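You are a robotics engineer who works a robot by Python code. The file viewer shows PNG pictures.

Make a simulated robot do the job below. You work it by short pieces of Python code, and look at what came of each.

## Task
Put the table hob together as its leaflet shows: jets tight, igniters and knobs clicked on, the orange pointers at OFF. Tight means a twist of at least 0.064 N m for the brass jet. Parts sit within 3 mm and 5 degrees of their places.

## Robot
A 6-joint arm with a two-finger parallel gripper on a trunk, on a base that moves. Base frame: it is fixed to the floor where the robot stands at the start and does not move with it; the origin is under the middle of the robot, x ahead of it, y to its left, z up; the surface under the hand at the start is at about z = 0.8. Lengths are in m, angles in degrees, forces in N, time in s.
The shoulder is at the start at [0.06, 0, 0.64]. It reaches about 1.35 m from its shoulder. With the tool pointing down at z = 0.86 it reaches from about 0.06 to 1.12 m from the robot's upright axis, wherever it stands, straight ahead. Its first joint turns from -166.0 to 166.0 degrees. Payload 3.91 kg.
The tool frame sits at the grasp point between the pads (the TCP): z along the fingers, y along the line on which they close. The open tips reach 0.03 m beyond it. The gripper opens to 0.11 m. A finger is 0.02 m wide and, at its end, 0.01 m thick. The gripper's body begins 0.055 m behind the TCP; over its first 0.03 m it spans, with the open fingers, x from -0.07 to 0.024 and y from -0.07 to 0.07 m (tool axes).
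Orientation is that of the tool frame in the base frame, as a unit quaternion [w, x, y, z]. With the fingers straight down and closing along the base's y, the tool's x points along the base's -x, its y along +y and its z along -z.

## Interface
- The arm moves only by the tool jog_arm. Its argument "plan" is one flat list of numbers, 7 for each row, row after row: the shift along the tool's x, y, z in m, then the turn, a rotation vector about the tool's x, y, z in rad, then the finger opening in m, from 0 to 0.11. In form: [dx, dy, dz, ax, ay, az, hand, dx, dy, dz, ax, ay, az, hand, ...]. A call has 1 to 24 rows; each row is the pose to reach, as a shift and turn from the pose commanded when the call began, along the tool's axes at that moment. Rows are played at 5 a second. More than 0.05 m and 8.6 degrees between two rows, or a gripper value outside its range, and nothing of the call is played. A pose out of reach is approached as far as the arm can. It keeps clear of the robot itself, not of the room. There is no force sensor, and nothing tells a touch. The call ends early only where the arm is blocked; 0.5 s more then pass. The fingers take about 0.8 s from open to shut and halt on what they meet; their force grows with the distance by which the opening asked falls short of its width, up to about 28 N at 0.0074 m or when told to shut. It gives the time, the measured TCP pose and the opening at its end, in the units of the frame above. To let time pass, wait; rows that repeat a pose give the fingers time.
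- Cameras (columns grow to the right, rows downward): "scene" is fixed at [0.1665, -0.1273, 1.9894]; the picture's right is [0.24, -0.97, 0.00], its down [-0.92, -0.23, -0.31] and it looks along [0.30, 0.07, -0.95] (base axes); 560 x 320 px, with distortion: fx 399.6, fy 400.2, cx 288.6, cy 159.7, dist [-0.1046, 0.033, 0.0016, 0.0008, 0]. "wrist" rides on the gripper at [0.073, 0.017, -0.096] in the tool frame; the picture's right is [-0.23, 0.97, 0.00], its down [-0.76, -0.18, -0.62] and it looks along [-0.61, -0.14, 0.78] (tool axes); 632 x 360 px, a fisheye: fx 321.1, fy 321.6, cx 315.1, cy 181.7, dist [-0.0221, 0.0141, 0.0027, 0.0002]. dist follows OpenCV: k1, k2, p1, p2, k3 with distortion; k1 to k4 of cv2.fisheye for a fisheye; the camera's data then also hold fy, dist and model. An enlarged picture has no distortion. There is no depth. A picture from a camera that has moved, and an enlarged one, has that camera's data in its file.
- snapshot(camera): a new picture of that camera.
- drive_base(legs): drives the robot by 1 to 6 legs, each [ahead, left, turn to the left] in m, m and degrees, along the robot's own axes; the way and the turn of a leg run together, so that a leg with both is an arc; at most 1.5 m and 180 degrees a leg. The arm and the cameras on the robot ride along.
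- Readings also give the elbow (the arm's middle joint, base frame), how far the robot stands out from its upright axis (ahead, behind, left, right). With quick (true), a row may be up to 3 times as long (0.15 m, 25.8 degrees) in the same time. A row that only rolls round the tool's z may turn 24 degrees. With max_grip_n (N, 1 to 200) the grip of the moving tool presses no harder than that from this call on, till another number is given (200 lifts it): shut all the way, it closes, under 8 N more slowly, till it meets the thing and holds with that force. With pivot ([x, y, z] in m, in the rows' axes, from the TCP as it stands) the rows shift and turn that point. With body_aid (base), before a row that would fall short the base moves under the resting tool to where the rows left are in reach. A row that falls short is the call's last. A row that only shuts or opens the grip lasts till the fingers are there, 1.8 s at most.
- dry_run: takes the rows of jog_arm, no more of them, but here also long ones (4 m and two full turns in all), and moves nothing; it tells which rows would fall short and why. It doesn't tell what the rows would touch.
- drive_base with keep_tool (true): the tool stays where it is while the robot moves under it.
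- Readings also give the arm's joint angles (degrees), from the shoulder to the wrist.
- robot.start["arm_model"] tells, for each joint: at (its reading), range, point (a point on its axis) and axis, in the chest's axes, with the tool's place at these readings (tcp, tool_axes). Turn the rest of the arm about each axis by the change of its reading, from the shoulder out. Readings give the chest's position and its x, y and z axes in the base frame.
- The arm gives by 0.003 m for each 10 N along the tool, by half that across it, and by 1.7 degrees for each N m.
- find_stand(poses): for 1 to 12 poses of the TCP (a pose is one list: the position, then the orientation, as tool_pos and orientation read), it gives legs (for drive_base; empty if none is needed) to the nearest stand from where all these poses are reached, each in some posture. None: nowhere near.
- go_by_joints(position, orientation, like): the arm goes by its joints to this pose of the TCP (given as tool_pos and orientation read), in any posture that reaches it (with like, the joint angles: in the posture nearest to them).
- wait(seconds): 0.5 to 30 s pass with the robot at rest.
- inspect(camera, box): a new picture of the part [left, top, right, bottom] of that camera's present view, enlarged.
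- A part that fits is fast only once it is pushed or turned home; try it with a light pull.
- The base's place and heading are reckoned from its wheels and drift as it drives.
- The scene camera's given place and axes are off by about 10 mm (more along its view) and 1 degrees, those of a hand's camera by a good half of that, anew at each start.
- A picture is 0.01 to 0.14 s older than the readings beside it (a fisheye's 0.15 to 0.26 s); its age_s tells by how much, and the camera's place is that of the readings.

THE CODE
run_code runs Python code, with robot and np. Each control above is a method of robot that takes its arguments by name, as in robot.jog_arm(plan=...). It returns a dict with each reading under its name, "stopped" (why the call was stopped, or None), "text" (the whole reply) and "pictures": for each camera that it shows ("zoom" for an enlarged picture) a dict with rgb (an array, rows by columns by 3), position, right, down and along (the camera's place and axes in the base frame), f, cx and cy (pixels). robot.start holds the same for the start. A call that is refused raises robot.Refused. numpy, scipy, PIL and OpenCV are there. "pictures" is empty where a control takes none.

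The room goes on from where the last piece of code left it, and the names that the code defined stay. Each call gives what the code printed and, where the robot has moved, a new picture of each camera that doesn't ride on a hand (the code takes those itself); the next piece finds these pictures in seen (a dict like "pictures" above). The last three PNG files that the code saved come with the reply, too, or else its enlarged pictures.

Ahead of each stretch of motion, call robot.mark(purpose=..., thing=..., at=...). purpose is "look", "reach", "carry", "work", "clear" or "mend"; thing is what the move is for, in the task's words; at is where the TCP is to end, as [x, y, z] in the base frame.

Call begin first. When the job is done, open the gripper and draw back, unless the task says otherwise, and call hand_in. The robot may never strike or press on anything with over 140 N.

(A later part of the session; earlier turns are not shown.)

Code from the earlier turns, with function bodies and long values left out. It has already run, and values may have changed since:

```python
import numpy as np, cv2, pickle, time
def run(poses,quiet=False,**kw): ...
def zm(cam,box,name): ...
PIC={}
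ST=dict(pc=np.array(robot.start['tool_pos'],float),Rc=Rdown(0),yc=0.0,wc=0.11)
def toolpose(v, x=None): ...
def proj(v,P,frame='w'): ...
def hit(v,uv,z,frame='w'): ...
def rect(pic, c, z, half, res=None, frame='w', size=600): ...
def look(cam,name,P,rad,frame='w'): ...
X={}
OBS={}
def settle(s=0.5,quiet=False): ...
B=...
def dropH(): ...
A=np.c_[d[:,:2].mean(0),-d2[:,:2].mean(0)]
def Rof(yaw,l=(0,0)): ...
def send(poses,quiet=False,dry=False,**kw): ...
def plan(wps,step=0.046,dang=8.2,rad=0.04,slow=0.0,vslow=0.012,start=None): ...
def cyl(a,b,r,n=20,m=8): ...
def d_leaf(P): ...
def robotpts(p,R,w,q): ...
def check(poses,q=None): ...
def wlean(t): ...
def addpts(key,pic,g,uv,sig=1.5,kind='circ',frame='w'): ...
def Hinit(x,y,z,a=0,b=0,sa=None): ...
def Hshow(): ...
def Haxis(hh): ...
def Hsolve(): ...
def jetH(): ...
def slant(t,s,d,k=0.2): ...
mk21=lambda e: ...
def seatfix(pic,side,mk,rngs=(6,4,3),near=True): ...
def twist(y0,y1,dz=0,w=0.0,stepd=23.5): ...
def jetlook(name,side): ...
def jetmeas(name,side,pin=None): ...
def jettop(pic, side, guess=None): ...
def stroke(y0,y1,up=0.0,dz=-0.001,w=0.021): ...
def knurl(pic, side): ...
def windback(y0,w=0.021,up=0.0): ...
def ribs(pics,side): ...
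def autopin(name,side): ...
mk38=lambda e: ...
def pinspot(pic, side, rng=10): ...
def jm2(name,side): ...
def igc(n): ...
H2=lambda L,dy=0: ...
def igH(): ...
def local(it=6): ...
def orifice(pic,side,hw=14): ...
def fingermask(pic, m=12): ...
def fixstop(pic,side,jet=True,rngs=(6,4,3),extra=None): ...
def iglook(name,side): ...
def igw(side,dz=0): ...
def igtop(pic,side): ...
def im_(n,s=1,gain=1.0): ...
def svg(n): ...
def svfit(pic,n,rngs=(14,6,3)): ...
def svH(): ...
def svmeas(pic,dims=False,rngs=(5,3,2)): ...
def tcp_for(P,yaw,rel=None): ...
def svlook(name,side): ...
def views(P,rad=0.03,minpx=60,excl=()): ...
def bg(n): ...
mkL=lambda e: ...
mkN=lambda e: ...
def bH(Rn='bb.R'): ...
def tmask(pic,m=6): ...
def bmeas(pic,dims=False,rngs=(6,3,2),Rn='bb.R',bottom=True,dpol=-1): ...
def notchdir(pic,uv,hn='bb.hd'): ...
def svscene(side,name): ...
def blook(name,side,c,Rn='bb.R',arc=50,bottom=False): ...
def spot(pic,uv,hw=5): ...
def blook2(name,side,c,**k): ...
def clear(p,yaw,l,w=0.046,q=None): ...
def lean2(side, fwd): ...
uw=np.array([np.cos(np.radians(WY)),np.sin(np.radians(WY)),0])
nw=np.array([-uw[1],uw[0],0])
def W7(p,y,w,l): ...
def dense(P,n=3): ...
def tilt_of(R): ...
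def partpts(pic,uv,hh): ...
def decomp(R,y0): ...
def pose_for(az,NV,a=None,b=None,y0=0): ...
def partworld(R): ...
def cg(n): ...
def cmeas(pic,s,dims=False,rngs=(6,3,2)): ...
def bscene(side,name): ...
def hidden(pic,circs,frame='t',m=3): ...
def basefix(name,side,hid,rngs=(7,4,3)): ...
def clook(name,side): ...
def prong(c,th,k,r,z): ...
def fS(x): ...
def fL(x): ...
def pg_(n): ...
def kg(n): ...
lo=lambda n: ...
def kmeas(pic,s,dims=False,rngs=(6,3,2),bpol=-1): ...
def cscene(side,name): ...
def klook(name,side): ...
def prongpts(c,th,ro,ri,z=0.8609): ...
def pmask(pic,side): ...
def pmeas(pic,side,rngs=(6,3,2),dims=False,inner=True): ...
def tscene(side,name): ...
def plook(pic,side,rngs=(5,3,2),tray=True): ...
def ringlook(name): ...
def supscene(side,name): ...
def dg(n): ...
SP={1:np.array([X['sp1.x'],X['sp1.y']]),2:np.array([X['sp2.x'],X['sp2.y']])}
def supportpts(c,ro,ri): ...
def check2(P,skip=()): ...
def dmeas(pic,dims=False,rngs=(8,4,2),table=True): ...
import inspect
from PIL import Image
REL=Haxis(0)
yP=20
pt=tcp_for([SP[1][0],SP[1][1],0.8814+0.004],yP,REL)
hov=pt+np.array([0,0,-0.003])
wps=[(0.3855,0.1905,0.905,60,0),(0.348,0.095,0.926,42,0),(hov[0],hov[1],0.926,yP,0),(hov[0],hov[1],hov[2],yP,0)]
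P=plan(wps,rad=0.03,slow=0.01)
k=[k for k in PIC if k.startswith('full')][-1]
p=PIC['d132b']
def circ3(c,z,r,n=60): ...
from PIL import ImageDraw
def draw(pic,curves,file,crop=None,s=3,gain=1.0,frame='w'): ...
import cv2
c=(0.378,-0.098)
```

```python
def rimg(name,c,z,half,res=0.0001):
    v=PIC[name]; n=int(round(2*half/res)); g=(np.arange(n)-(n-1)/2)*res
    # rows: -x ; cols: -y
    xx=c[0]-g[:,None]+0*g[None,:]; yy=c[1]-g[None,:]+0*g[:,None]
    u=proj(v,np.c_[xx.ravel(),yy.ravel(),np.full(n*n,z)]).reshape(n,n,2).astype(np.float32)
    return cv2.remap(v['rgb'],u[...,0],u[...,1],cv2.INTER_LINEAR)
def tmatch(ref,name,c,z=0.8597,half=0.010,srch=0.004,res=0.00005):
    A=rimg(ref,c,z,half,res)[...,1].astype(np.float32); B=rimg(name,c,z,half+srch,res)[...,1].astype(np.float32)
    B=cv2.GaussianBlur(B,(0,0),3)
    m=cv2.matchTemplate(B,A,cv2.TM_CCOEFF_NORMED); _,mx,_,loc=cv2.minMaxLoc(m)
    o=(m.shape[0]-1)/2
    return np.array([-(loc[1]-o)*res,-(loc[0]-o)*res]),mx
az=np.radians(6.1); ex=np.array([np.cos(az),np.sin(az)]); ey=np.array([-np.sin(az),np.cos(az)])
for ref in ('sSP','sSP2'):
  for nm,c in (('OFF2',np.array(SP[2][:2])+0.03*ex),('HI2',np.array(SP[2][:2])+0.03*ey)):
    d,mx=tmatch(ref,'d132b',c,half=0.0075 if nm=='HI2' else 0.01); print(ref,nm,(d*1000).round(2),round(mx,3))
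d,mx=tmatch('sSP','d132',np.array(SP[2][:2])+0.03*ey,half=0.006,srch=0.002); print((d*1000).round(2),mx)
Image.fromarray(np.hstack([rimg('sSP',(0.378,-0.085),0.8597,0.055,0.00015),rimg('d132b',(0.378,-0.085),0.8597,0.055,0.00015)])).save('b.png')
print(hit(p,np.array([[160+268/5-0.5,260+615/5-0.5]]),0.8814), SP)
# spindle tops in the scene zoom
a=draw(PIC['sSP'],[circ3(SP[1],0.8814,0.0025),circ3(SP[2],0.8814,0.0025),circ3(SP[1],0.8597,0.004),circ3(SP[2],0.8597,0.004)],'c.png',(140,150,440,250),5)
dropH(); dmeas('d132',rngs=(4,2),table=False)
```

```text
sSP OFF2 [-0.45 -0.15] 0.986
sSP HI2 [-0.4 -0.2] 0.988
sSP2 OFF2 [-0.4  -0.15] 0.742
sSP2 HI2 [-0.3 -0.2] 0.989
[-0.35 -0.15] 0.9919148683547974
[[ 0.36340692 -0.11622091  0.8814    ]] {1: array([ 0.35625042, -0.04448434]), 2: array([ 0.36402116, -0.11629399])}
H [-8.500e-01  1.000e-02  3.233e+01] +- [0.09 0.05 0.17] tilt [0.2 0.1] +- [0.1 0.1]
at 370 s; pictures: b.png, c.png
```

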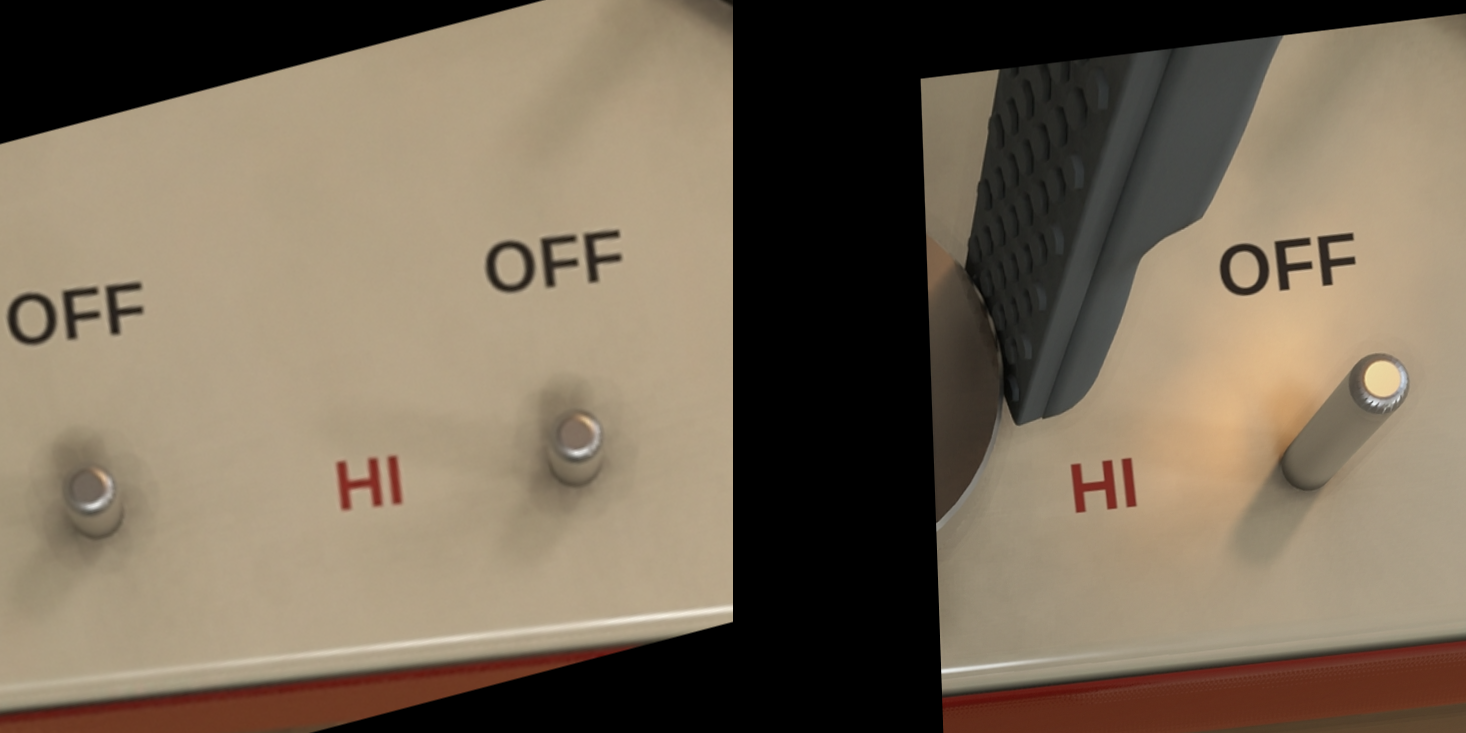

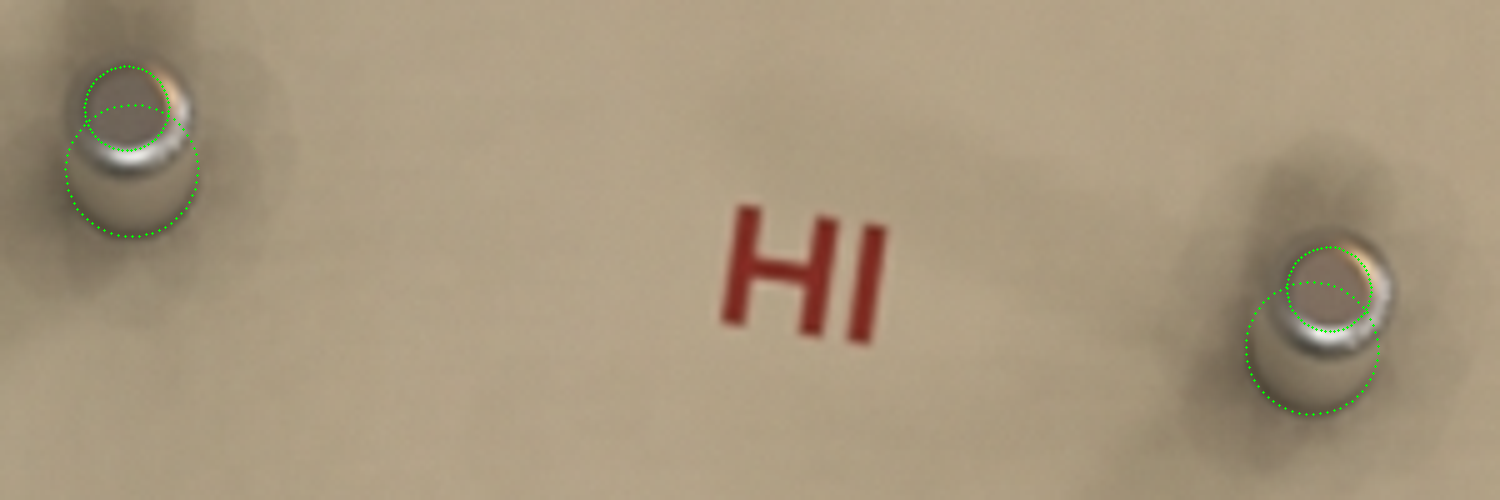

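```python
def plate_err(pic,sp,off):
    o,R=toolpose(PIC[pic]); 
    hw=o+R@Haxis(0); 
    tgt=np.array(SP[sp])+np.array(off)
    print('tool',o.round(4),'plate',hw.round(4),'gap above spindle',round((hw[2]-0.8814)*1000,1),'need mm',((tgt-hw[:2])*1000).round(2),'cmd',ST['pc'].round(4),'read',ST['p'])
    return tgt-hw[:2]
e=plate_err('d132',1,(-0.00045,-0.0001))
```

```text
tool [ 0.356  -0.0429  0.9165] plate [ 0.3568 -0.0426  0.8841] gap above spindle 2.7 need mm [-1.04 -2.01] cmd [ 0.3556 -0.0448  0.9143] read [ 0.3555 -0.0431  0.917 ]
at 370 s; pictures: none, as the robot has not moved
```

```python
pc=ST['pc']+np.array([-0.0008,-0.0020,-0.0012])
send([(pc,yP,0)]); settle()
look('wrist','d133',[SP[1][0],SP[1][1],0.888],0.04)
look('wrist','d133b',[(SP[1][0]+SP[2][0])/2+0.01,SP[2][1]+0.012,0.865],0.045)
ds=[]
for nm,c in (('OFF2',np.array(SP[2][:2])+0.03*ex),('HI2',np.array(SP[2][:2])+0.03*ey)):
    d,mx=tmatch('sSP','d133b',c,half=0.0075 if nm=='HI2' else 0.01); print(nm,(d*1000).round(2),round(mx,3)); ds.append(d)
e=plate_err('d133',1,np.mean(ds,0))
Image.fromarray(PIC['d133']['rgb']).save('a.png')
```

```text
t 370.1 p [ 0.3554 -0.0449  0.9157] yaw 20.1 w 0.0446 err mm [0.6 1.9 2.6] deg [0.23 0.04 0.15] j [8.8, -29.1, 0.0, 130.1, 0.2, 79.0, -28.9] 
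t 370.6 p [ 0.3553 -0.0449  0.9156] yaw 20.1 w 0.0446 err mm [0.5 1.9 2.5] deg [0.11 0.02 0.15] j [8.8, -29.1, 0.0, 130.1, 0.1, 79.0, -28.9] 
OFF2 [ 0.05 -0.25] 0.971
HI2 [ 0.2  -0.35] 0.988
tool [ 0.3558 -0.0458  0.9152] plate [ 0.3567 -0.0453  0.8829] gap above spindle 1.5 need mm [-0.3   0.56] cmd [ 0.3548 -0.0468  0.9131] read [ 0.3553 -0.0449  0.9156]
at 371 s; pictures: scene, a.png
```

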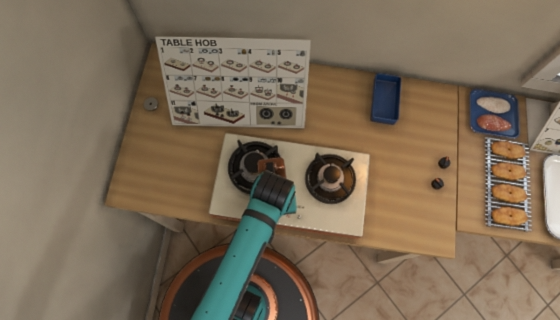

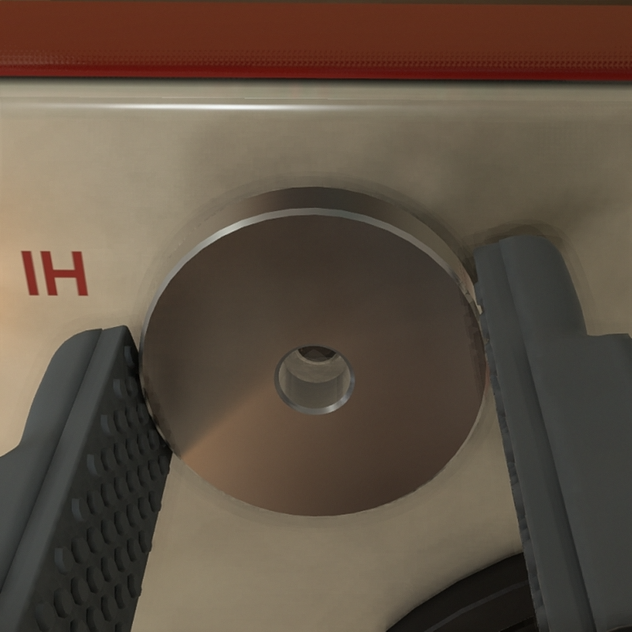

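```python
p0=ST['pc']+np.array([-0.0002,0.0006,0])
send([(p0+np.array([0,0,-dz]),yP,0) for dz in (0.003,0.007,0.013,0.019,0.0232)]); settle()
look('wrist','d134',[SP[1][0],SP[1][1],0.867],0.04)
e=plate_err('d134',1,(0,0))
Image.fromarray(PIC['d134']['rgb']).save('a.png')
```

```text
t 372.1 p [ 0.3569 -0.0454  0.8931] yaw 20.1 w 0.0446 err mm [2.3 0.8 3.2] deg [0.11 0.02 0.15] j [8.9, -28.7, 0.0, 132.3, 0.1, 76.5, -29.0] 
t 372.6 p [ 0.3569 -0.0454  0.8931] yaw 20.1 w 0.0446 err mm [2.3 0.8 3.2] deg [0.11 0.02 0.15] j [8.9, -28.8, 0.0, 132.3, 0.1, 76.5, -29.0] 
tool [ 0.3567 -0.0453  0.8927] plate [ 0.3575 -0.0449  0.8603] gap above spindle -21.1 need mm [-1.27  0.45] cmd [ 0.3546 -0.0462  0.8899] read [ 0.3569 -0.0454  0.8931]
at 373 s; pictures: scene, a.png
```

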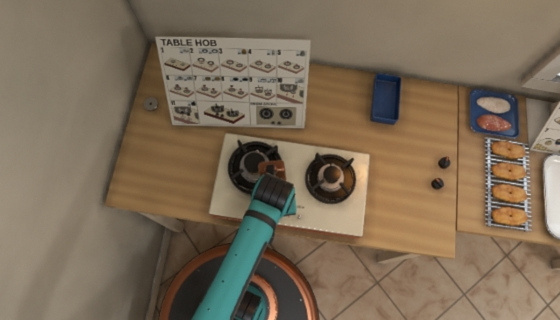

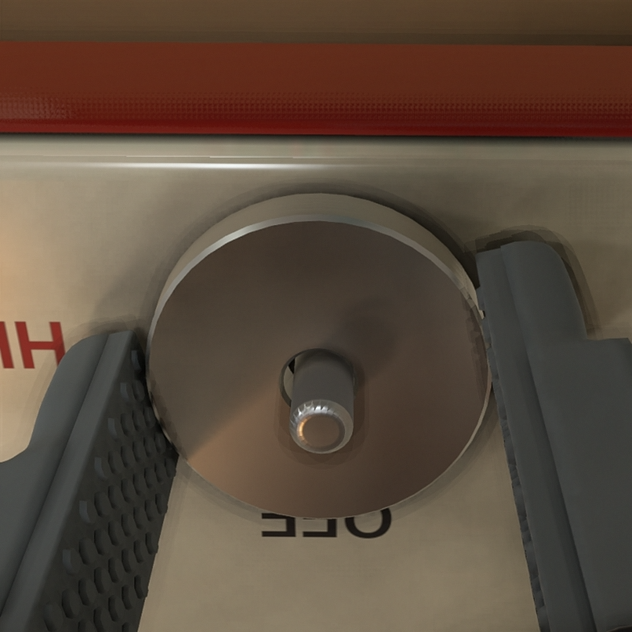

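```python
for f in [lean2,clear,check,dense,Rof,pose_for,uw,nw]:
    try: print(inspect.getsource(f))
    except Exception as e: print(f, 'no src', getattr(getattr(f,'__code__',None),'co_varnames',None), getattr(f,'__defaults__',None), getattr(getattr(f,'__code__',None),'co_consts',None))
zm('scene',[138,92,166,116],'sD1b'); Image.fromarray(PIC['sD1b']['rgb']).save('a.png')
d1=np.array([X['d1.x'],X['d1.y']]); print(d1)
```

```text
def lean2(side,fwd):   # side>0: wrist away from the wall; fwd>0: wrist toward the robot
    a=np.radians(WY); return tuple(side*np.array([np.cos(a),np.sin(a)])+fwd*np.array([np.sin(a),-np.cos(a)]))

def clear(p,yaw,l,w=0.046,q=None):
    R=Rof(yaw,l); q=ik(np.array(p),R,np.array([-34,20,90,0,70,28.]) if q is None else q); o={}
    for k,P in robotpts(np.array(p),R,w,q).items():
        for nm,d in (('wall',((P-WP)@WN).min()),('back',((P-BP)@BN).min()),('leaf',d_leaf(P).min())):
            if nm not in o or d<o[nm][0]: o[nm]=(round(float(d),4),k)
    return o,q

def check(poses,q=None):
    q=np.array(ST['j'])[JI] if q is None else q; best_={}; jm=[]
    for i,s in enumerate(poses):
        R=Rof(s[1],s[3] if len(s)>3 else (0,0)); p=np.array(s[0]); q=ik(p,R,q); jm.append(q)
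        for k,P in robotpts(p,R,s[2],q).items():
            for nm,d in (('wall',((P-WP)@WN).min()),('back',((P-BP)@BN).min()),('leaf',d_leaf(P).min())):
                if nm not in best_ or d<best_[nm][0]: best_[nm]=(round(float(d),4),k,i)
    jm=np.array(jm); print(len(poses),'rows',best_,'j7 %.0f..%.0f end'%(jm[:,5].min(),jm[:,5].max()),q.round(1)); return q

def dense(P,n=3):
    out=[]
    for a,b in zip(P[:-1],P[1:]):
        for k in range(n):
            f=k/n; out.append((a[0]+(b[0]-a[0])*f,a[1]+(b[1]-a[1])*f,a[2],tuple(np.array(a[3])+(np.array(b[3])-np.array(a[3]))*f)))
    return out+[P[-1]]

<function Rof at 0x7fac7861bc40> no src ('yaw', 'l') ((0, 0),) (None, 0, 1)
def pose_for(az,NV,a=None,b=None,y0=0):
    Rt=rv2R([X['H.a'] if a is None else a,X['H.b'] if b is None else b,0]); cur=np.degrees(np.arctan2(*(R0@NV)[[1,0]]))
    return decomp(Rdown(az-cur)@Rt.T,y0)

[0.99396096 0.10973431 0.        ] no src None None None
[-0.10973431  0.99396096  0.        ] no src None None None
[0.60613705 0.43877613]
at 373 s; pictures: a.png
```

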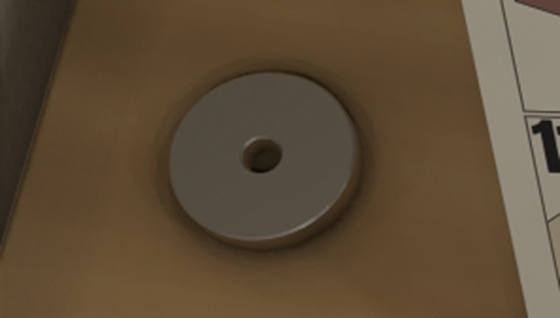

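```python
draw(PIC['sD1b'],[circ3(d1,0.8076,0.0226),circ3(d1,0.8076,0.005)],'a.png',(150,50,380,270),4)
for yaw in (0,3,6,9,12,16):
    for sd,fw in ((0,0),(1.5,0),(3,0),(0,3),(0,6),(2,4)):
        l=lean2(sd,fw)
        print(yaw,sd,fw,clear((d1[0],d1[1],0.832),yaw,l,w=0.058)[0])
```

```text
0 0 0 {'wall': (0.0133, 'wrist'), 'back': (0.1248, 'copper'), 'leaf': (0.0173, 'body')}
0 1.5 0 {'wall': (0.0189, 'wrist'), 'back': (0.1248, 'copper'), 'leaf': (0.0144, 'body')}
0 3 0 {'wall': (0.0212, 'body'), 'back': (0.1248, 'copper'), 'leaf': (0.0114, 'body')}
0 0 3 {'wall': (0.013, 'wrist'), 'back': (0.1279, 'copper'), 'leaf': (0.0179, 'body')}
0 0 6 {'wall': (0.0128, 'wrist'), 'back': (0.1312, 'copper'), 'leaf': (0.0185, 'body')}
0 2 4 {'wall': (0.0202, 'body'), 'back': (0.129, 'copper'), 'leaf': (0.0146, 'body')}
3 0 0 {'wall': (0.0133, 'wrist'), 'back': (0.1262, 'copper'), 'leaf': (0.0179, 'body')}
3 1.5 0 {'wall': (0.0189, 'wrist'), 'back': (0.1262, 'copper'), 'leaf': (0.0149, 'body')}
3 3 0 {'wall': (0.0222, 'body'), 'back': (0.1262, 'copper'), 'leaf': (0.0118, 'body')}
3 0 3 {'wall': (0.013, 'wrist'), 'back': (0.1292, 'copper'), 'leaf': (0.0186, 'body')}
3 0 6 {'wall': (0.0128, 'wrist'), 'back': (0.1326, 'copper'), 'leaf': (0.0192, 'body')}
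3 2 4 {'wall': (0.0204, 'wrist'), 'back': (0.1304, 'copper'), 'leaf': (0.0152, 'body')}
6 0 0 {'wall': (0.0133, 'wrist'), 'back': (0.1279, 'copper'), 'leaf': (0.0187, 'body')}
6 1.5 0 {'wall': (0.0189, 'wrist'), 'back': (0.1279, 'copper'), 'leaf': (0.0154, 'body')}
6 3 0 {'wall': (0.0233, 'body'), 'back': (0.1279, 'copper'), 'leaf': (0.0122, 'body')}
6 0 3 {'wall': (0.013, 'wrist'), 'back': (0.1309, 'copper'), 'leaf': (0.0194, 'body')}
6 0 6 {'wall': (0.0128, 'wrist'), 'back': (0.1343, 'copper'), 'leaf': (0.02, 'body')}
6 2 4 {'wall': (0.0204, 'wrist'), 'back': (0.1321, 'copper'), 'leaf': (0.0158, 'body')}
9 0 0 {'wall': (0.0133, 'wrist'), 'back': (0.1265, 'copper'), 'leaf': (0.0197, 'body')}
9 1.5 0 {'wall': (0.0189, 'wrist'), 'back': (0.1265, 'copper'), 'leaf': (0.0165, 'body')}
9 3 0 {'wall': (0.0224, 'body'), 'back': (0.1265, 'copper'), 'leaf': (0.0135, 'body')}
9 0 3 {'wall': (0.013, 'wrist'), 'back': (0.1295, 'copper'), 'leaf': (0.0203, 'body')}
9 0 6 {'wall': (0.0128, 'wrist'), 'back': (0.1329, 'copper'), 'leaf': (0.0211, 'body')}
9 2 4 {'wall': (0.0204, 'wrist'), 'back': (0.1306, 'copper'), 'leaf': (0.0166, 'body')}
12 0 0 {'wall': (0.0133, 'wrist'), 'back': (0.1251, 'copper'), 'leaf': (0.0209, 'body')}
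12 1.5 0 {'wall': (0.0189, 'wrist'), 'back': (0.1251, 'copper'), 'leaf': (0.0177, 'body')}
12 3 0 {'wall': (0.0214, 'body'), 'back': (0.1251, 'copper'), 'leaf': (0.0144, 'body')}
12 0 3 {'wall': (0.013, 'wrist'), 'back': (0.1281, 'copper'), 'leaf': (0.0216, 'body')}
12 0 6 {'wall': (0.0128, 'wrist'), 'back': (0.1315, 'copper'), 'leaf': (0.0221, 'body')}
12 2 4 {'wall': (0.0204, 'wrist'), 'back': (0.1292, 'copper'), 'leaf': (0.0177, 'body')}
16 0 0 {'wall': (0.0133, 'wrist'), 'back': (0.1237, 'copper'), 'leaf': (0.0202, 'body')}
16 1.5 0 {'wall': (0.0187, 'body'), 'back': (0.1237, 'copper'), 'leaf': (0.0187, 'body')}
16 3 0 {'wall': (0.0202, 'body'), 'back': (0.1237, 'copper'), 'leaf': (0.0157, 'body')}
16 0 3 {'wall': (0.013, 'wrist'), 'back': (0.1267, 'copper'), 'leaf': (0.0205, 'body')}
16 0 6 {'wall': (0.0128, 'wrist'), 'back': (0.1301, 'copper'), 'leaf': (0.0211, 'body')}
16 2 4 {'wall': (0.0193, 'body'), 'back': (0.1278, 'copper'), 'leaf': (0.0188, 'body')}
at 373 s; pictures: a.png
```

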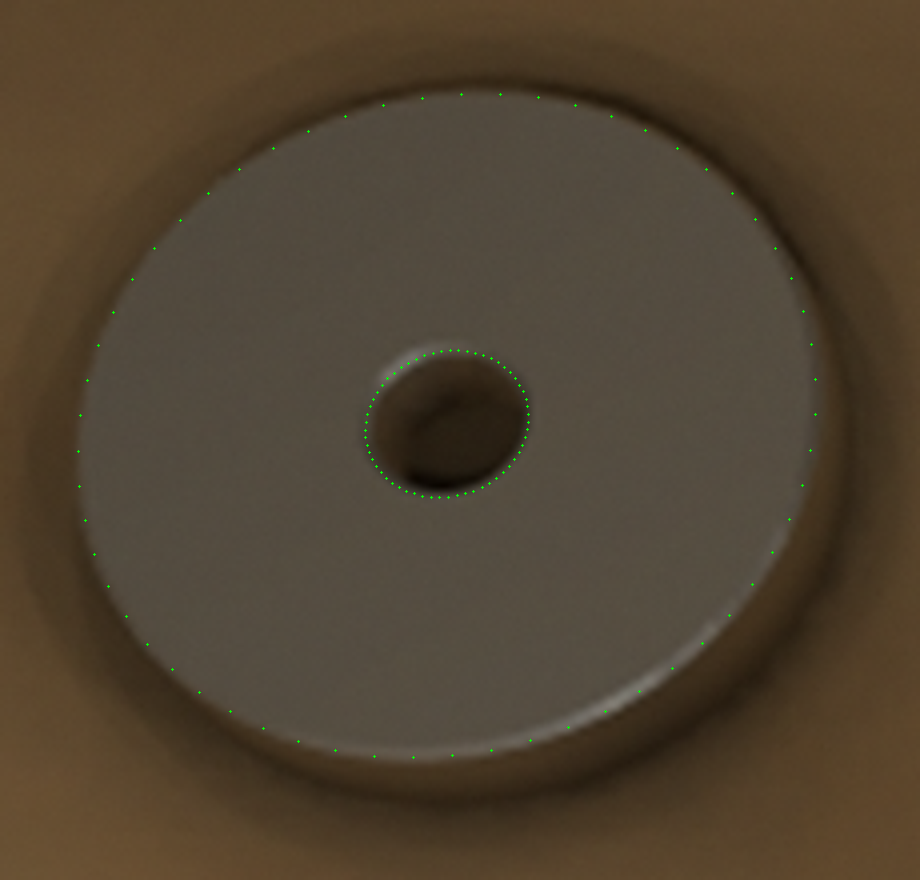

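```python
yD=10; lD=lean2(0.8,0)
pc=ST['pc'].copy()
rel=[(pc+np.array([0,0,-0.0008]),yP,0.058)]
tgt=np.array([d1[0],d1[1],0.8320])+Rof(yD,lD)@np.array([0,0,-0.0])  # TCP
tip=np.array([d1[0],d1[1],0.804]); tgt=tip-Rof(yD,lD)@np.array([0,0,0.028]); print(tgt)
back=lambda s,z:(tgt[0]-s*uw[0],tgt[1]-s*uw[1],z)
wps=[(pc[0],pc[1],0.935,yP,0.058,0,0),(0.352,0.13,0.945,16,0.058,0,0),W7(back(0.16,0.92),yD,0.058,lD),W7(back(0.03,0.865),yD,0.058,lD),W7(back(0.0,0.845),yD,0.058,lD)]
wps[2]=W7(np.array(back(0.15,0.92))-0.012*nw,yD,0.058,lD)
P=plan(wps,rad=0.05,slow=0.01,start=(pc[0],pc[1],pc[2]-0.0008,yP,0.058,0,0))
for p in P: print(np.round(p[0],4),round(p[1],1),p[2],np.round(p[3],2))
check2(P); check(dense(P))
```

```text
[0.60617995 0.43838755 0.83199727]
[ 0.3545 -0.0444  0.9078] 20.0 0.057999999999999996 [0. 0.]
[ 0.3541 -0.0163  0.9345] 19.3 0.05800000000000001 [0. 0.]
[0.3535 0.0271 0.9392] 18.3 0.058 [0. 0.]
[0.3529 0.0709 0.9416] 17.3 0.058 [0. 0.]
[0.3545 0.1146 0.9433] 16.4 0.058 [0.02 0.  ]
[0.3633 0.1575 0.9422] 15.4 0.05800000000000001 [0.08 0.01]
[0.3781 0.1986 0.9389] 14.5 0.058 [0.19 0.02]
[0.3936 0.2394 0.9352] 13.7 0.058 [0.31 0.03]
[0.4091 0.2802 0.9316] 12.8 0.058 [0.43 0.05]
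[0.4246 0.3211 0.9279] 11.9 0.058 [0.54 0.06]
[0.4401 0.3619 0.9243] 11.0 0.058 [0.66 0.07]
[0.4626 0.3983 0.9169] 10.3 0.057999999999999996 [0.76 0.08]
[0.4979 0.4182 0.9015] 10.0 0.058 [0.79 0.09]
[0.5369 0.4267 0.8834] 10.0 0.057999999999999996 [0.8  0.09]
[0.5749 0.434  0.8641] 10.0 0.05800000000000001 [0.8  0.09]
[0.597  0.4373 0.851 ] 10.0 0.058 [0.8  0.09]
[0.6062 0.4384 0.845 ] 10.0 0.058 [0.8  0.09]
{'supL': (0.03, 'fing', 4.7), 'supS': (0.0705, 'body', 0.0), 'hob': (0.0208, 'fing', 0.0)}
49 rows {'wall': (0.0167, 'wrist', 47), 'back': (0.126, 'copper', 48), 'leaf': (0.0179, 'body', 48)} j7 -28..34 end [-38.6  12.5  99.2   0.7  67.9  28.3]
at 373 s; pictures: none, as the robot has not moved
```

```python
p1=pc+np.array([0,0,-0.0008])
robot.mark(purpose='clear',thing='dial plate on the left spindle',at=[float(pc[0]),float(pc[1]),0.93])
send([(p1,yP,0),(p1,yP,0.058)]+P[:1])
robot.mark(purpose='reach',thing='second dial plate',at=[float(tgt[0]),float(tgt[1]),0.832])
run(P[1:]); settle()
look('wrist','d135',[d1[0],d1[1],0.805],0.045)
draw(PIC['d135'],[circ3(d1,0.8076,0.0226),circ3(d1,0.8076,0.005),circ3(d1,0.8,0.023)],'a.png',None,1.6,gain=1.5)
zm('scene',[252,194,316,230],'sSPb'); im=Image.fromarray(PIC['sSPb']['rgb']); im.resize((im.width*2,im.height*2),Image.BICUBIC).save('b.png')
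```

```text
t 373.9 p [ 0.3543 -0.0443  0.9114] yaw 20.1 w 0.0578 err mm [-0.2  0.1  3.6] deg [0.11 0.02 0.19] j [8.8, -29.1, 0.0, 130.5, 0.1, 78.6, -28.9] 
t 378.5 p [0.6071 0.4419 0.8497] yaw 10.2 w 0.0578 err mm [0.9 3.5 4.7] deg [-0.21 -0.15  0.21] j [-38.9, 12.1, 0.0, 98.9, 0.5, 68.3, 28.6] 
t 379.1 p [0.6074 0.4418 0.8499] yaw 10.2 w 0.0578 err mm [1.2 3.4 4.9] deg [-0.21 -0.15  0.21] j [-38.8, 12.1, 0.0, 98.8, 0.5, 68.4, 28.5]
at 379 s; pictures: scene, a.png, b.png
```

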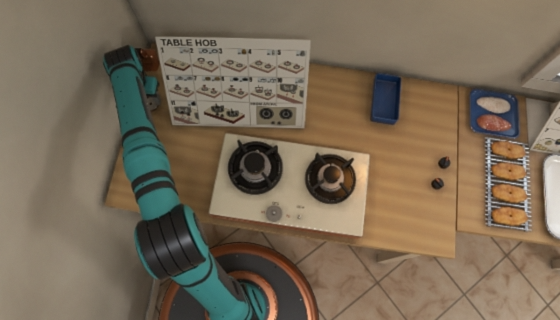

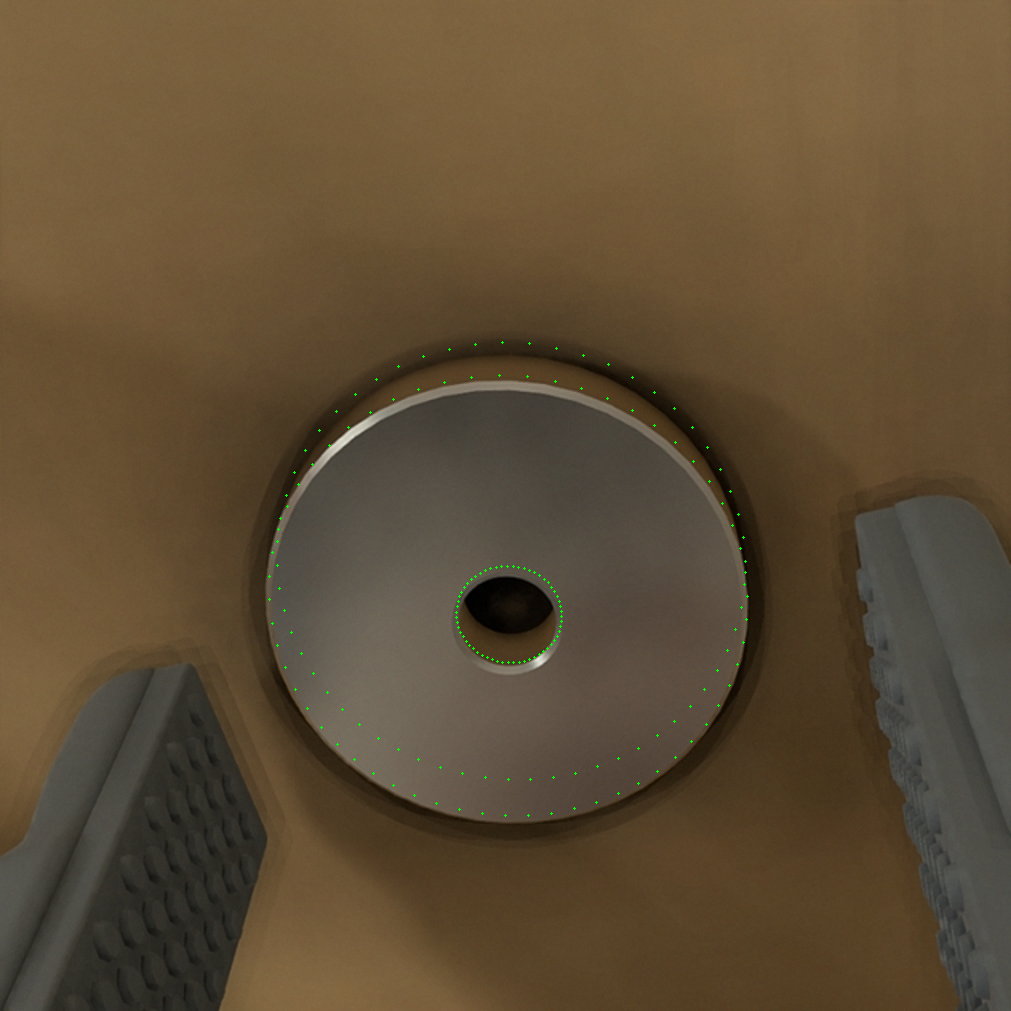

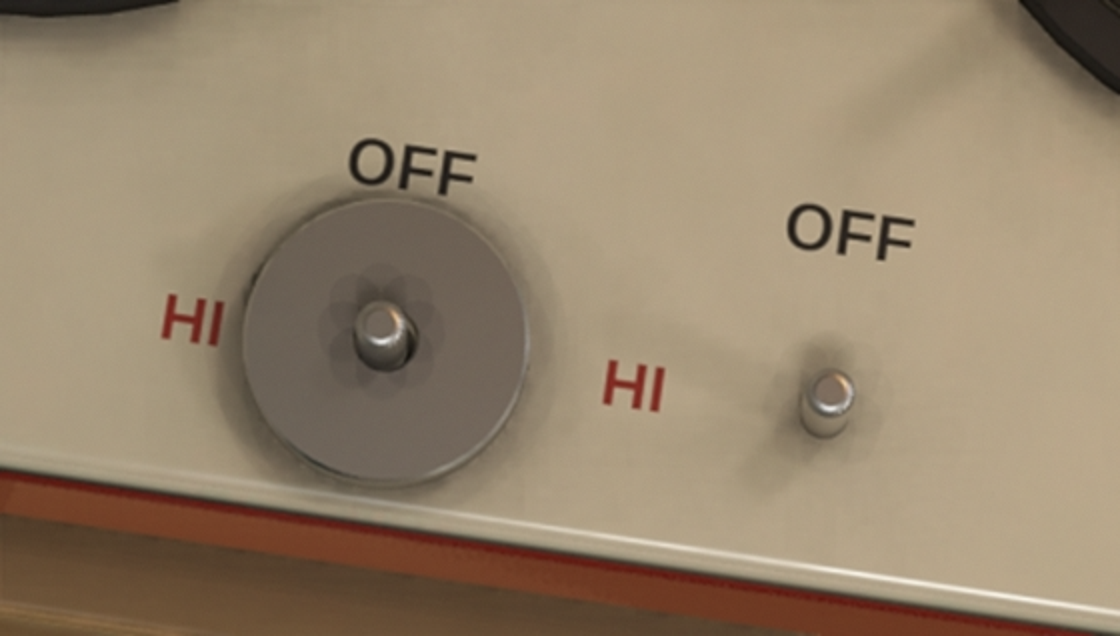

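```python
o,R=toolpose(PIC['d135']); print(o)
hb=R.T@(np.array([d1[0]+0.0006,d1[1],0.8])-o)
from scipy.spatial.transform import Rotation as Rot
zt=R.T@np.array([0,0,-1.0]); print(hb,zt)
dropH(); Hinit(*hb,a=-zt[1],b=zt[0],sa=0.2); dmeas('d135',rngs=(8,4,2),table=True)
hw=o+R@Haxis(0); print('plate',hw.round(4),'tip centre',(o+R@np.array([0,0,0.028])).round(4), 'in tool',Haxis(0).round(4))
```

```text
[0.60799471 0.4414926  0.84912607]
[ 0.00194282 -0.00300192  0.04908712] [ 0.00466135 -0.01115204  0.99992695]
H [ 1.39 -3.45 49.78] +- [0.1  0.06 0.21] tilt [0.6 0.3] +- [0.2 0.2]
plate [0.6074 0.4384 0.7993] tip centre [0.6081 0.4418 0.8211] in tool [ 0.0014 -0.0034  0.0498]
at 379 s; pictures: none, as the robot has not moved
```

```python
p0=ST['pc'].copy()
send([(p0+np.array([-0.0004,-0.0028,-0.009]),yD,0.058,lD),(p0+np.array([-0.0006,-0.0031,-0.0165]),yD,0.058,lD)]); settle()
look('wrist','d136',[d1[0],d1[1],0.805],0.04)
o,R=toolpose(PIC['d136']); hb=R.T@(hw-o); zt=R.T@np.array([0,0,-1.0])
dropH(); Hinit(*hb,a=-zt[1],b=zt[0],sa=0.2); dmeas('d136',rngs=(8,4,2),table=True)
print(o, o+R@Haxis(0))
Image.fromarray(PIC['d136']['rgb']).save('a.png')
```

```text
t 380.0 p [0.6046 0.4367 0.8314] yaw 10.2 w 0.0578 err mm [-1.   1.4  2.9] deg [-0.21 -0.15  0.21] j [-38.6, 12.3, 0.0, 100.5, 0.5, 66.5, 28.3] 
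t 380.5 p [0.6043 0.4368 0.8316] yaw 10.2 w 0.0578 err mm [-1.3  1.5  3.1] deg [-0.21 -0.15  0.21] j [-38.6, 12.3, 0.0, 100.5, 0.5, 66.5, 28.3] 
H [-1.03  0.63 32.25] +- [0.1  0.05 0.18] tilt [0.6 0.2] +- [0.2 0.2]
[0.60535686 0.4370872  0.83145922] [0.60628612 0.43824989 0.79922335]
at 381 s; pictures: scene, a.png
```

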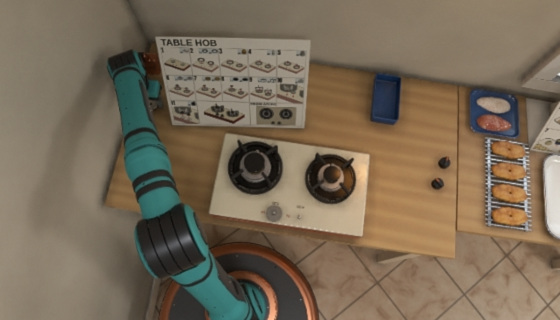

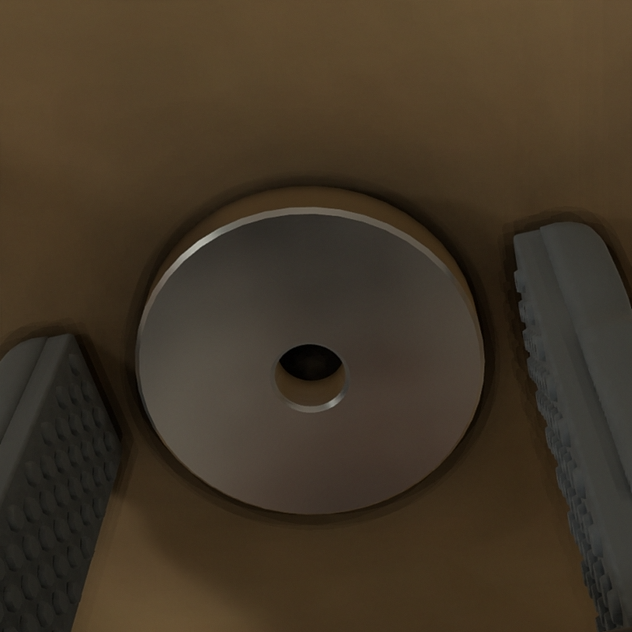

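```python
send([(ST['pc'],yD,0,lD)],max_grip_n=14)
look('wrist','d137',[d1[0],d1[1],0.805],0.04)
dropH(); Hinit(*Haxis(0),a=X['H.a'],b=X['H.b']); dmeas('d137',rngs=(6,4,2),table=True)
Image.fromarray(PIC['d137']['rgb']).save('a.png')
REL=Haxis(0); yP=6
pt=tcp_for([SP[2][0],SP[2][1],0.8814+0.004],yP,REL); print(pt)
hov=pt+np.array([0,-0.0015,-0.0025])
pc=ST['pc'].copy()
wps=[W7(np.array(back(0.01,0.86)),yD,0,lD),W7(np.array(back(0.15,0.92))-0.012*nw,yD,0,lD),(0.348,0.13,0.945,8,0,0,0),(hov[0]-0.004,hov[1]+0.01,0.935,yP,0,0,0),(hov[0],hov[1],hov[2],yP,0,0,0)]
P=plan(wps,rad=0.05,slow=0.01)
for p in P: print(np.round(p[0],4),round(p[1],1),p[2],np.round(p[3],2))
check2(P); check([(s[0],s[1],0.046,s[3]) for s in dense(P)])
```

```text
t 381.6 p [0.6044 0.4366 0.8316] yaw 10.1 w 0.0451 err mm [-1.2  1.3  3.1] deg [-0.22 -0.04  0.1 ] j [-38.6, 12.3, 0.0, 100.5, 0.4, 66.7, 28.3] 
H [-0.89  0.05 31.52] +- [0.17 0.07 0.28] tilt [0.3 0.3] +- [0.3 0.3]
[ 0.36314473 -0.11643872  0.91691844]
[0.5975 0.4357 0.8462] 10.0 0.0 [0.8  0.09]
[0.5656 0.4311 0.8726] 10.0 0.0 [0.8  0.09]
[0.5254 0.4233 0.8909] 10.0 0.0 [0.8  0.09]
[0.4852 0.4132 0.9081] 10.0 0.0 [0.79 0.09]
[0.4523 0.3864 0.9207] 9.8 0.0 [0.73 0.08]
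[0.4332 0.3462 0.9257] 9.5 0.0 [0.61 0.07]
[0.4168 0.3046 0.9294] 9.2 0.0 [0.5  0.05]
[0.4004 0.2629 0.9331] 8.9 0.0 [0.38 0.04]
[0.384  0.2213 0.9368] 8.7 0.0 [0.26 0.03]
[0.3676 0.1797 0.9406] 8.4 0.0 [0.14 0.02]
[0.3546 0.1368 0.9432] 8.0 0.0 [0.04 0.  ]
[0.3501 0.0922 0.9433] 7.7 0.0 [0. 0.]
[0.3519 0.0474 0.9415] 7.3 0.0 [0. 0.]
[0.354  0.0026 0.9396] 6.9 0.0 [0. 0.]
[ 0.3561 -0.0422  0.9378] 6.6 0.0 [0. 0.]
[ 0.3585 -0.0865  0.9339] 6.2 0.0 [0. 0.]
[ 0.3613 -0.1114  0.9234] 6.0 0.0 [0. 0.]
[ 0.3631 -0.1179  0.9144] 6.0 0.0 [0. 0.]
{'supL': (0.0468, 'fing', 10.7), 'supS': (0.0484, 'copper', 17.0), 'hob': (0.0307, 'fing', 17.0)}
52 rows {'wall': (0.0184, 'wrist', 0), 'back': (0.1349, 'copper', 0), 'leaf': (0.0175, 'body', 0)} j7 -27..34 end [ 21.2 -26.1 128.7  -0.   77.4 -27.2]
at 382 s; pictures: scene, a.png
```

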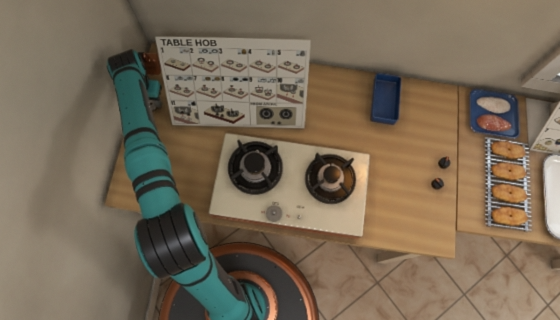

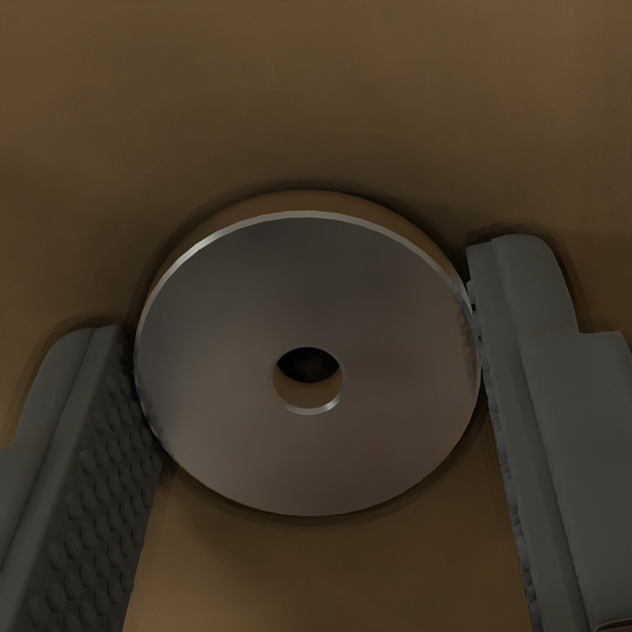

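```python
robot.mark(purpose='carry',thing='dial plate to the right spindle',at=[float(pt[0]),float(pt[1]),0.8917])
run(P); settle()
look('wrist','d138',[SP[2][0],SP[2][1],0.888],0.04)
look('wrist','d138b',[SP[1][0]+0.01,SP[1][1],0.868],0.045)
dropH(); Hinit(*Haxis(0),a=X['H.a'],b=X['H.b']); dmeas('d138',rngs=(6,4,2),table=False)
Image.fromarray(PIC['d138']['rgb']).save('a.png')
draw(PIC['d138b'],[circ3(SP[1],0.8814,0.0025),circ3(SP[1],0.8799,0.004)],'b.png',None,2)
k=[k for k in PIC if k.startswith('full')][-1]; print(k)
Image.fromarray(PIC[k]['rgb']).resize((1264,720),Image.BICUBIC).save('c.png')
```

```text
t 386.5 p [ 0.3641 -0.1174  0.9162] yaw 6.0 w 0.0451 err mm [1.  0.5 1.8] deg [-0.23  0.1  -0.04] j [21.1, -26.1, 0.0, 128.4, -0.2, 77.7, -27.2] 
t 387.0 p [ 0.3642 -0.1173  0.9161] yaw 6.0 w 0.0451 err mm [1.1 0.6 1.7] deg [-0.23  0.1  -0.04] j [21.1, -26.1, 0.0, 128.4, -0.2, 77.7, -27.2] 
H [-9.500e-01 -2.000e-02  3.171e+01] +- [0.18 0.07 0.3 ] tilt [0.4 0.7] +- [0.3 0.3]
full319
at 387 s; pictures: scene, a.png, b.png, c.png
```

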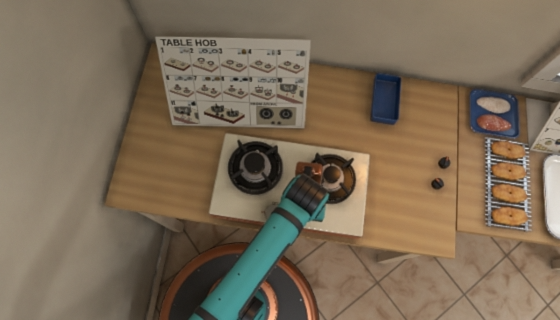

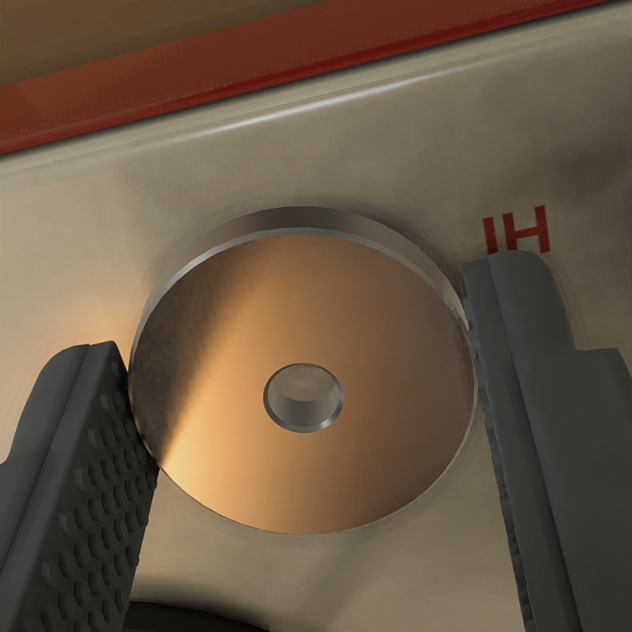

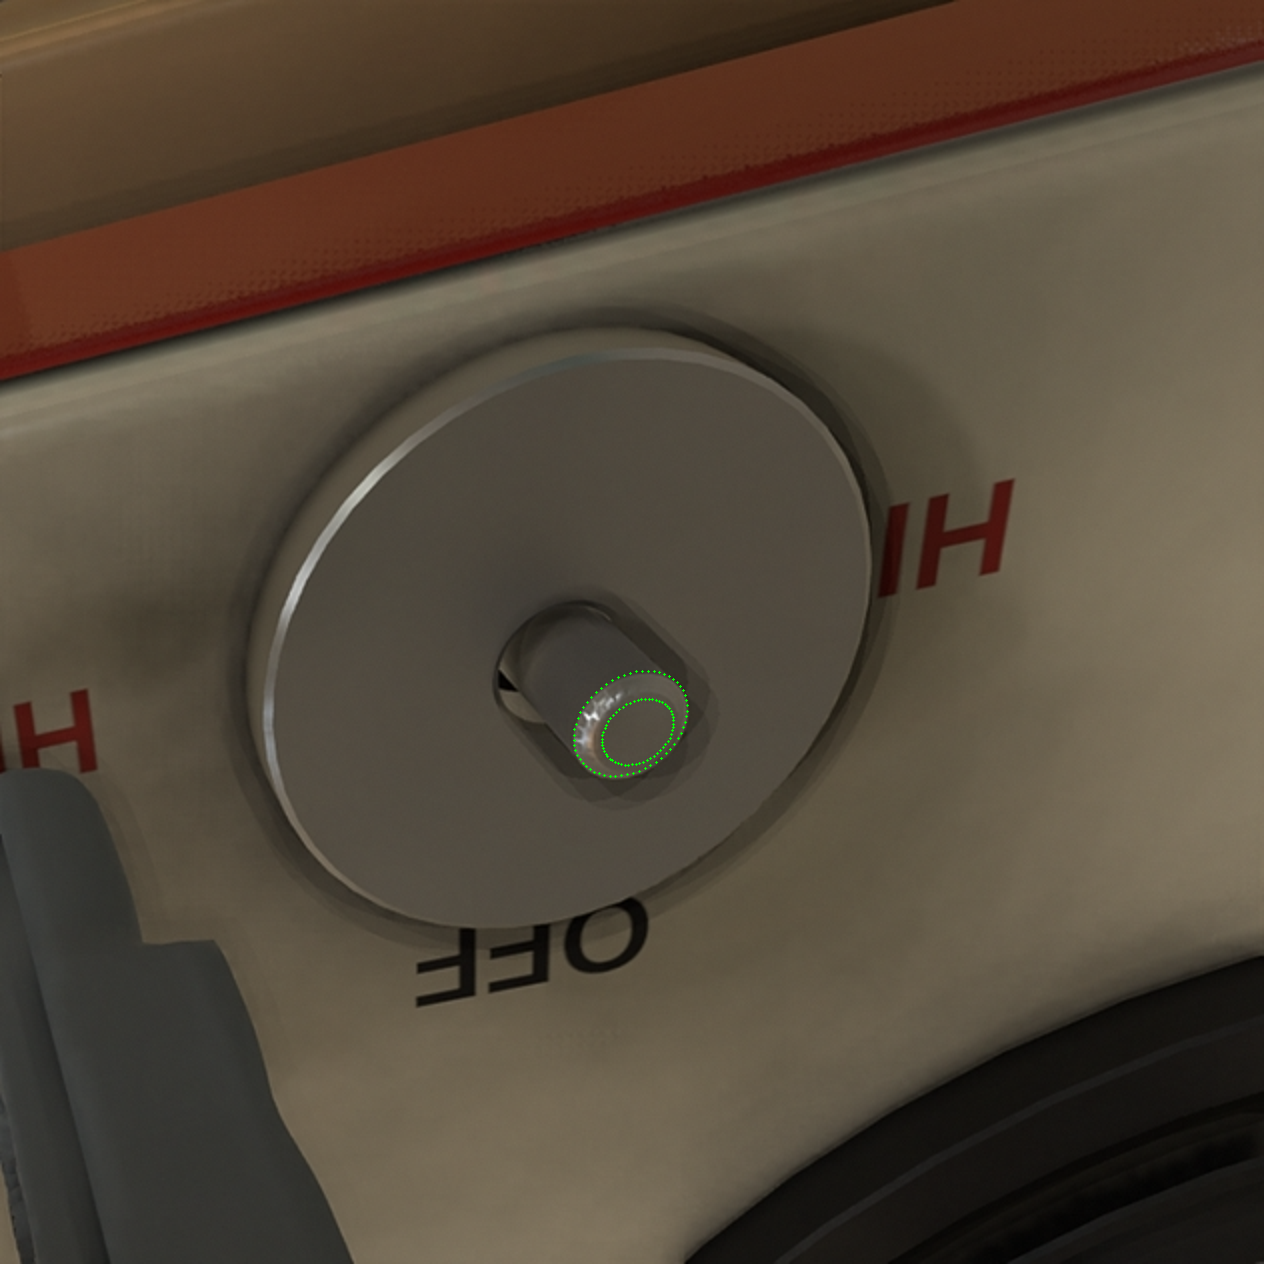

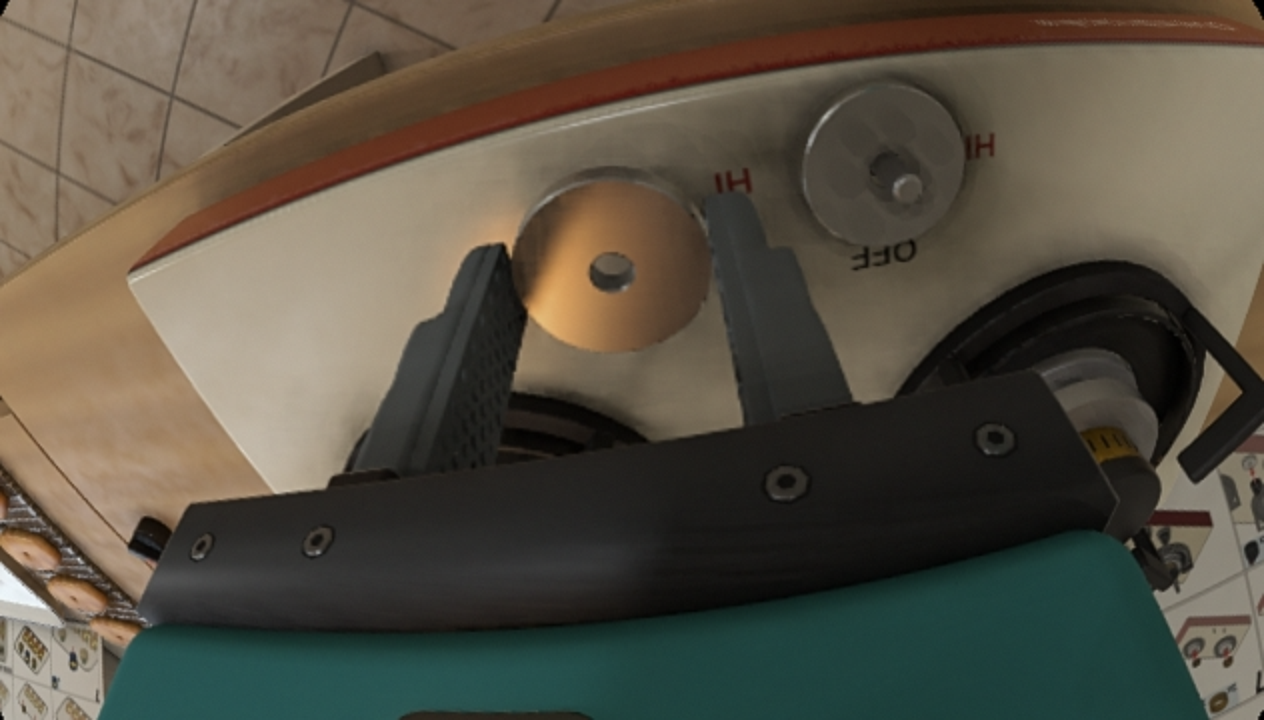

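```python
def tmatch2(ref,name,c,hx,hy,z=0.8597,srch=0.003,res=0.00005):
    half=max(hx,hy)
    A=rimg(ref,c,z,half,res)[...,1].astype(np.float32); B=rimg(name,c,z,half+srch,res)[...,1].astype(np.float32)
    B=cv2.GaussianBlur(B,(0,0),3); n=A.shape[0]; a=int((half-hx)/res); b=int((half-hy)/res)
    A=A[a:n-a,b:n-b]; N=B.shape[0]; B=B[a:N-a,b:N-b]
    m=cv2.matchTemplate(B,A,cv2.TM_CCOEFF_NORMED); _,mx,_,loc=cv2.minMaxLoc(m)
    return np.array([-(loc[1]-(m.shape[0]-1)/2)*res,-(loc[0]-(m.shape[1]-1)/2)*res]),mx
for nm,pic,c,hx,hy in (('HI2','d138',np.array(SP[2])+0.03*ey-0.0025*ex,0.0035,0.006),('HI1','d138b',np.array(SP[1])+0.0315*ey,0.006,0.004),('OFF1','d138b',np.array(SP[1])+0.033*ex,0.003,0.010)):
    d,mx=tmatch2('sSP',pic,c,hx,hy); print(nm,(d*1000).round(2),round(mx,3))
e=plate_err('d138',2,(0,0))
draw(PIC['d138b'],[circ3(SP[1],0.8814,0.0025),circ3(SP[1],0.8799,0.004)],'b.png',(270,320,360,400),8,gain=1.6)
draw(PIC['d138'],[circ3(SP[2],0.8814,0.0025),circ3(SP[2],0.8799,0.004)],'a.png',(240,300,370,440),6,gain=1.3)
```

```text
HI2 [ 0.15 -0.15] 0.984
HI1 [ 0.15 -0.05] 0.954
OFF1 [ 0.25 -0.05] 0.987
tool [ 0.3647 -0.1177  0.9164] plate [ 0.3657 -0.1177  0.8847] gap above spindle 3.3 need mm [-1.66  1.36] cmd [ 0.3631 -0.1179  0.9144] read [ 0.3642 -0.1173  0.9161]
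at 387 s; pictures: b.png, a.png
```

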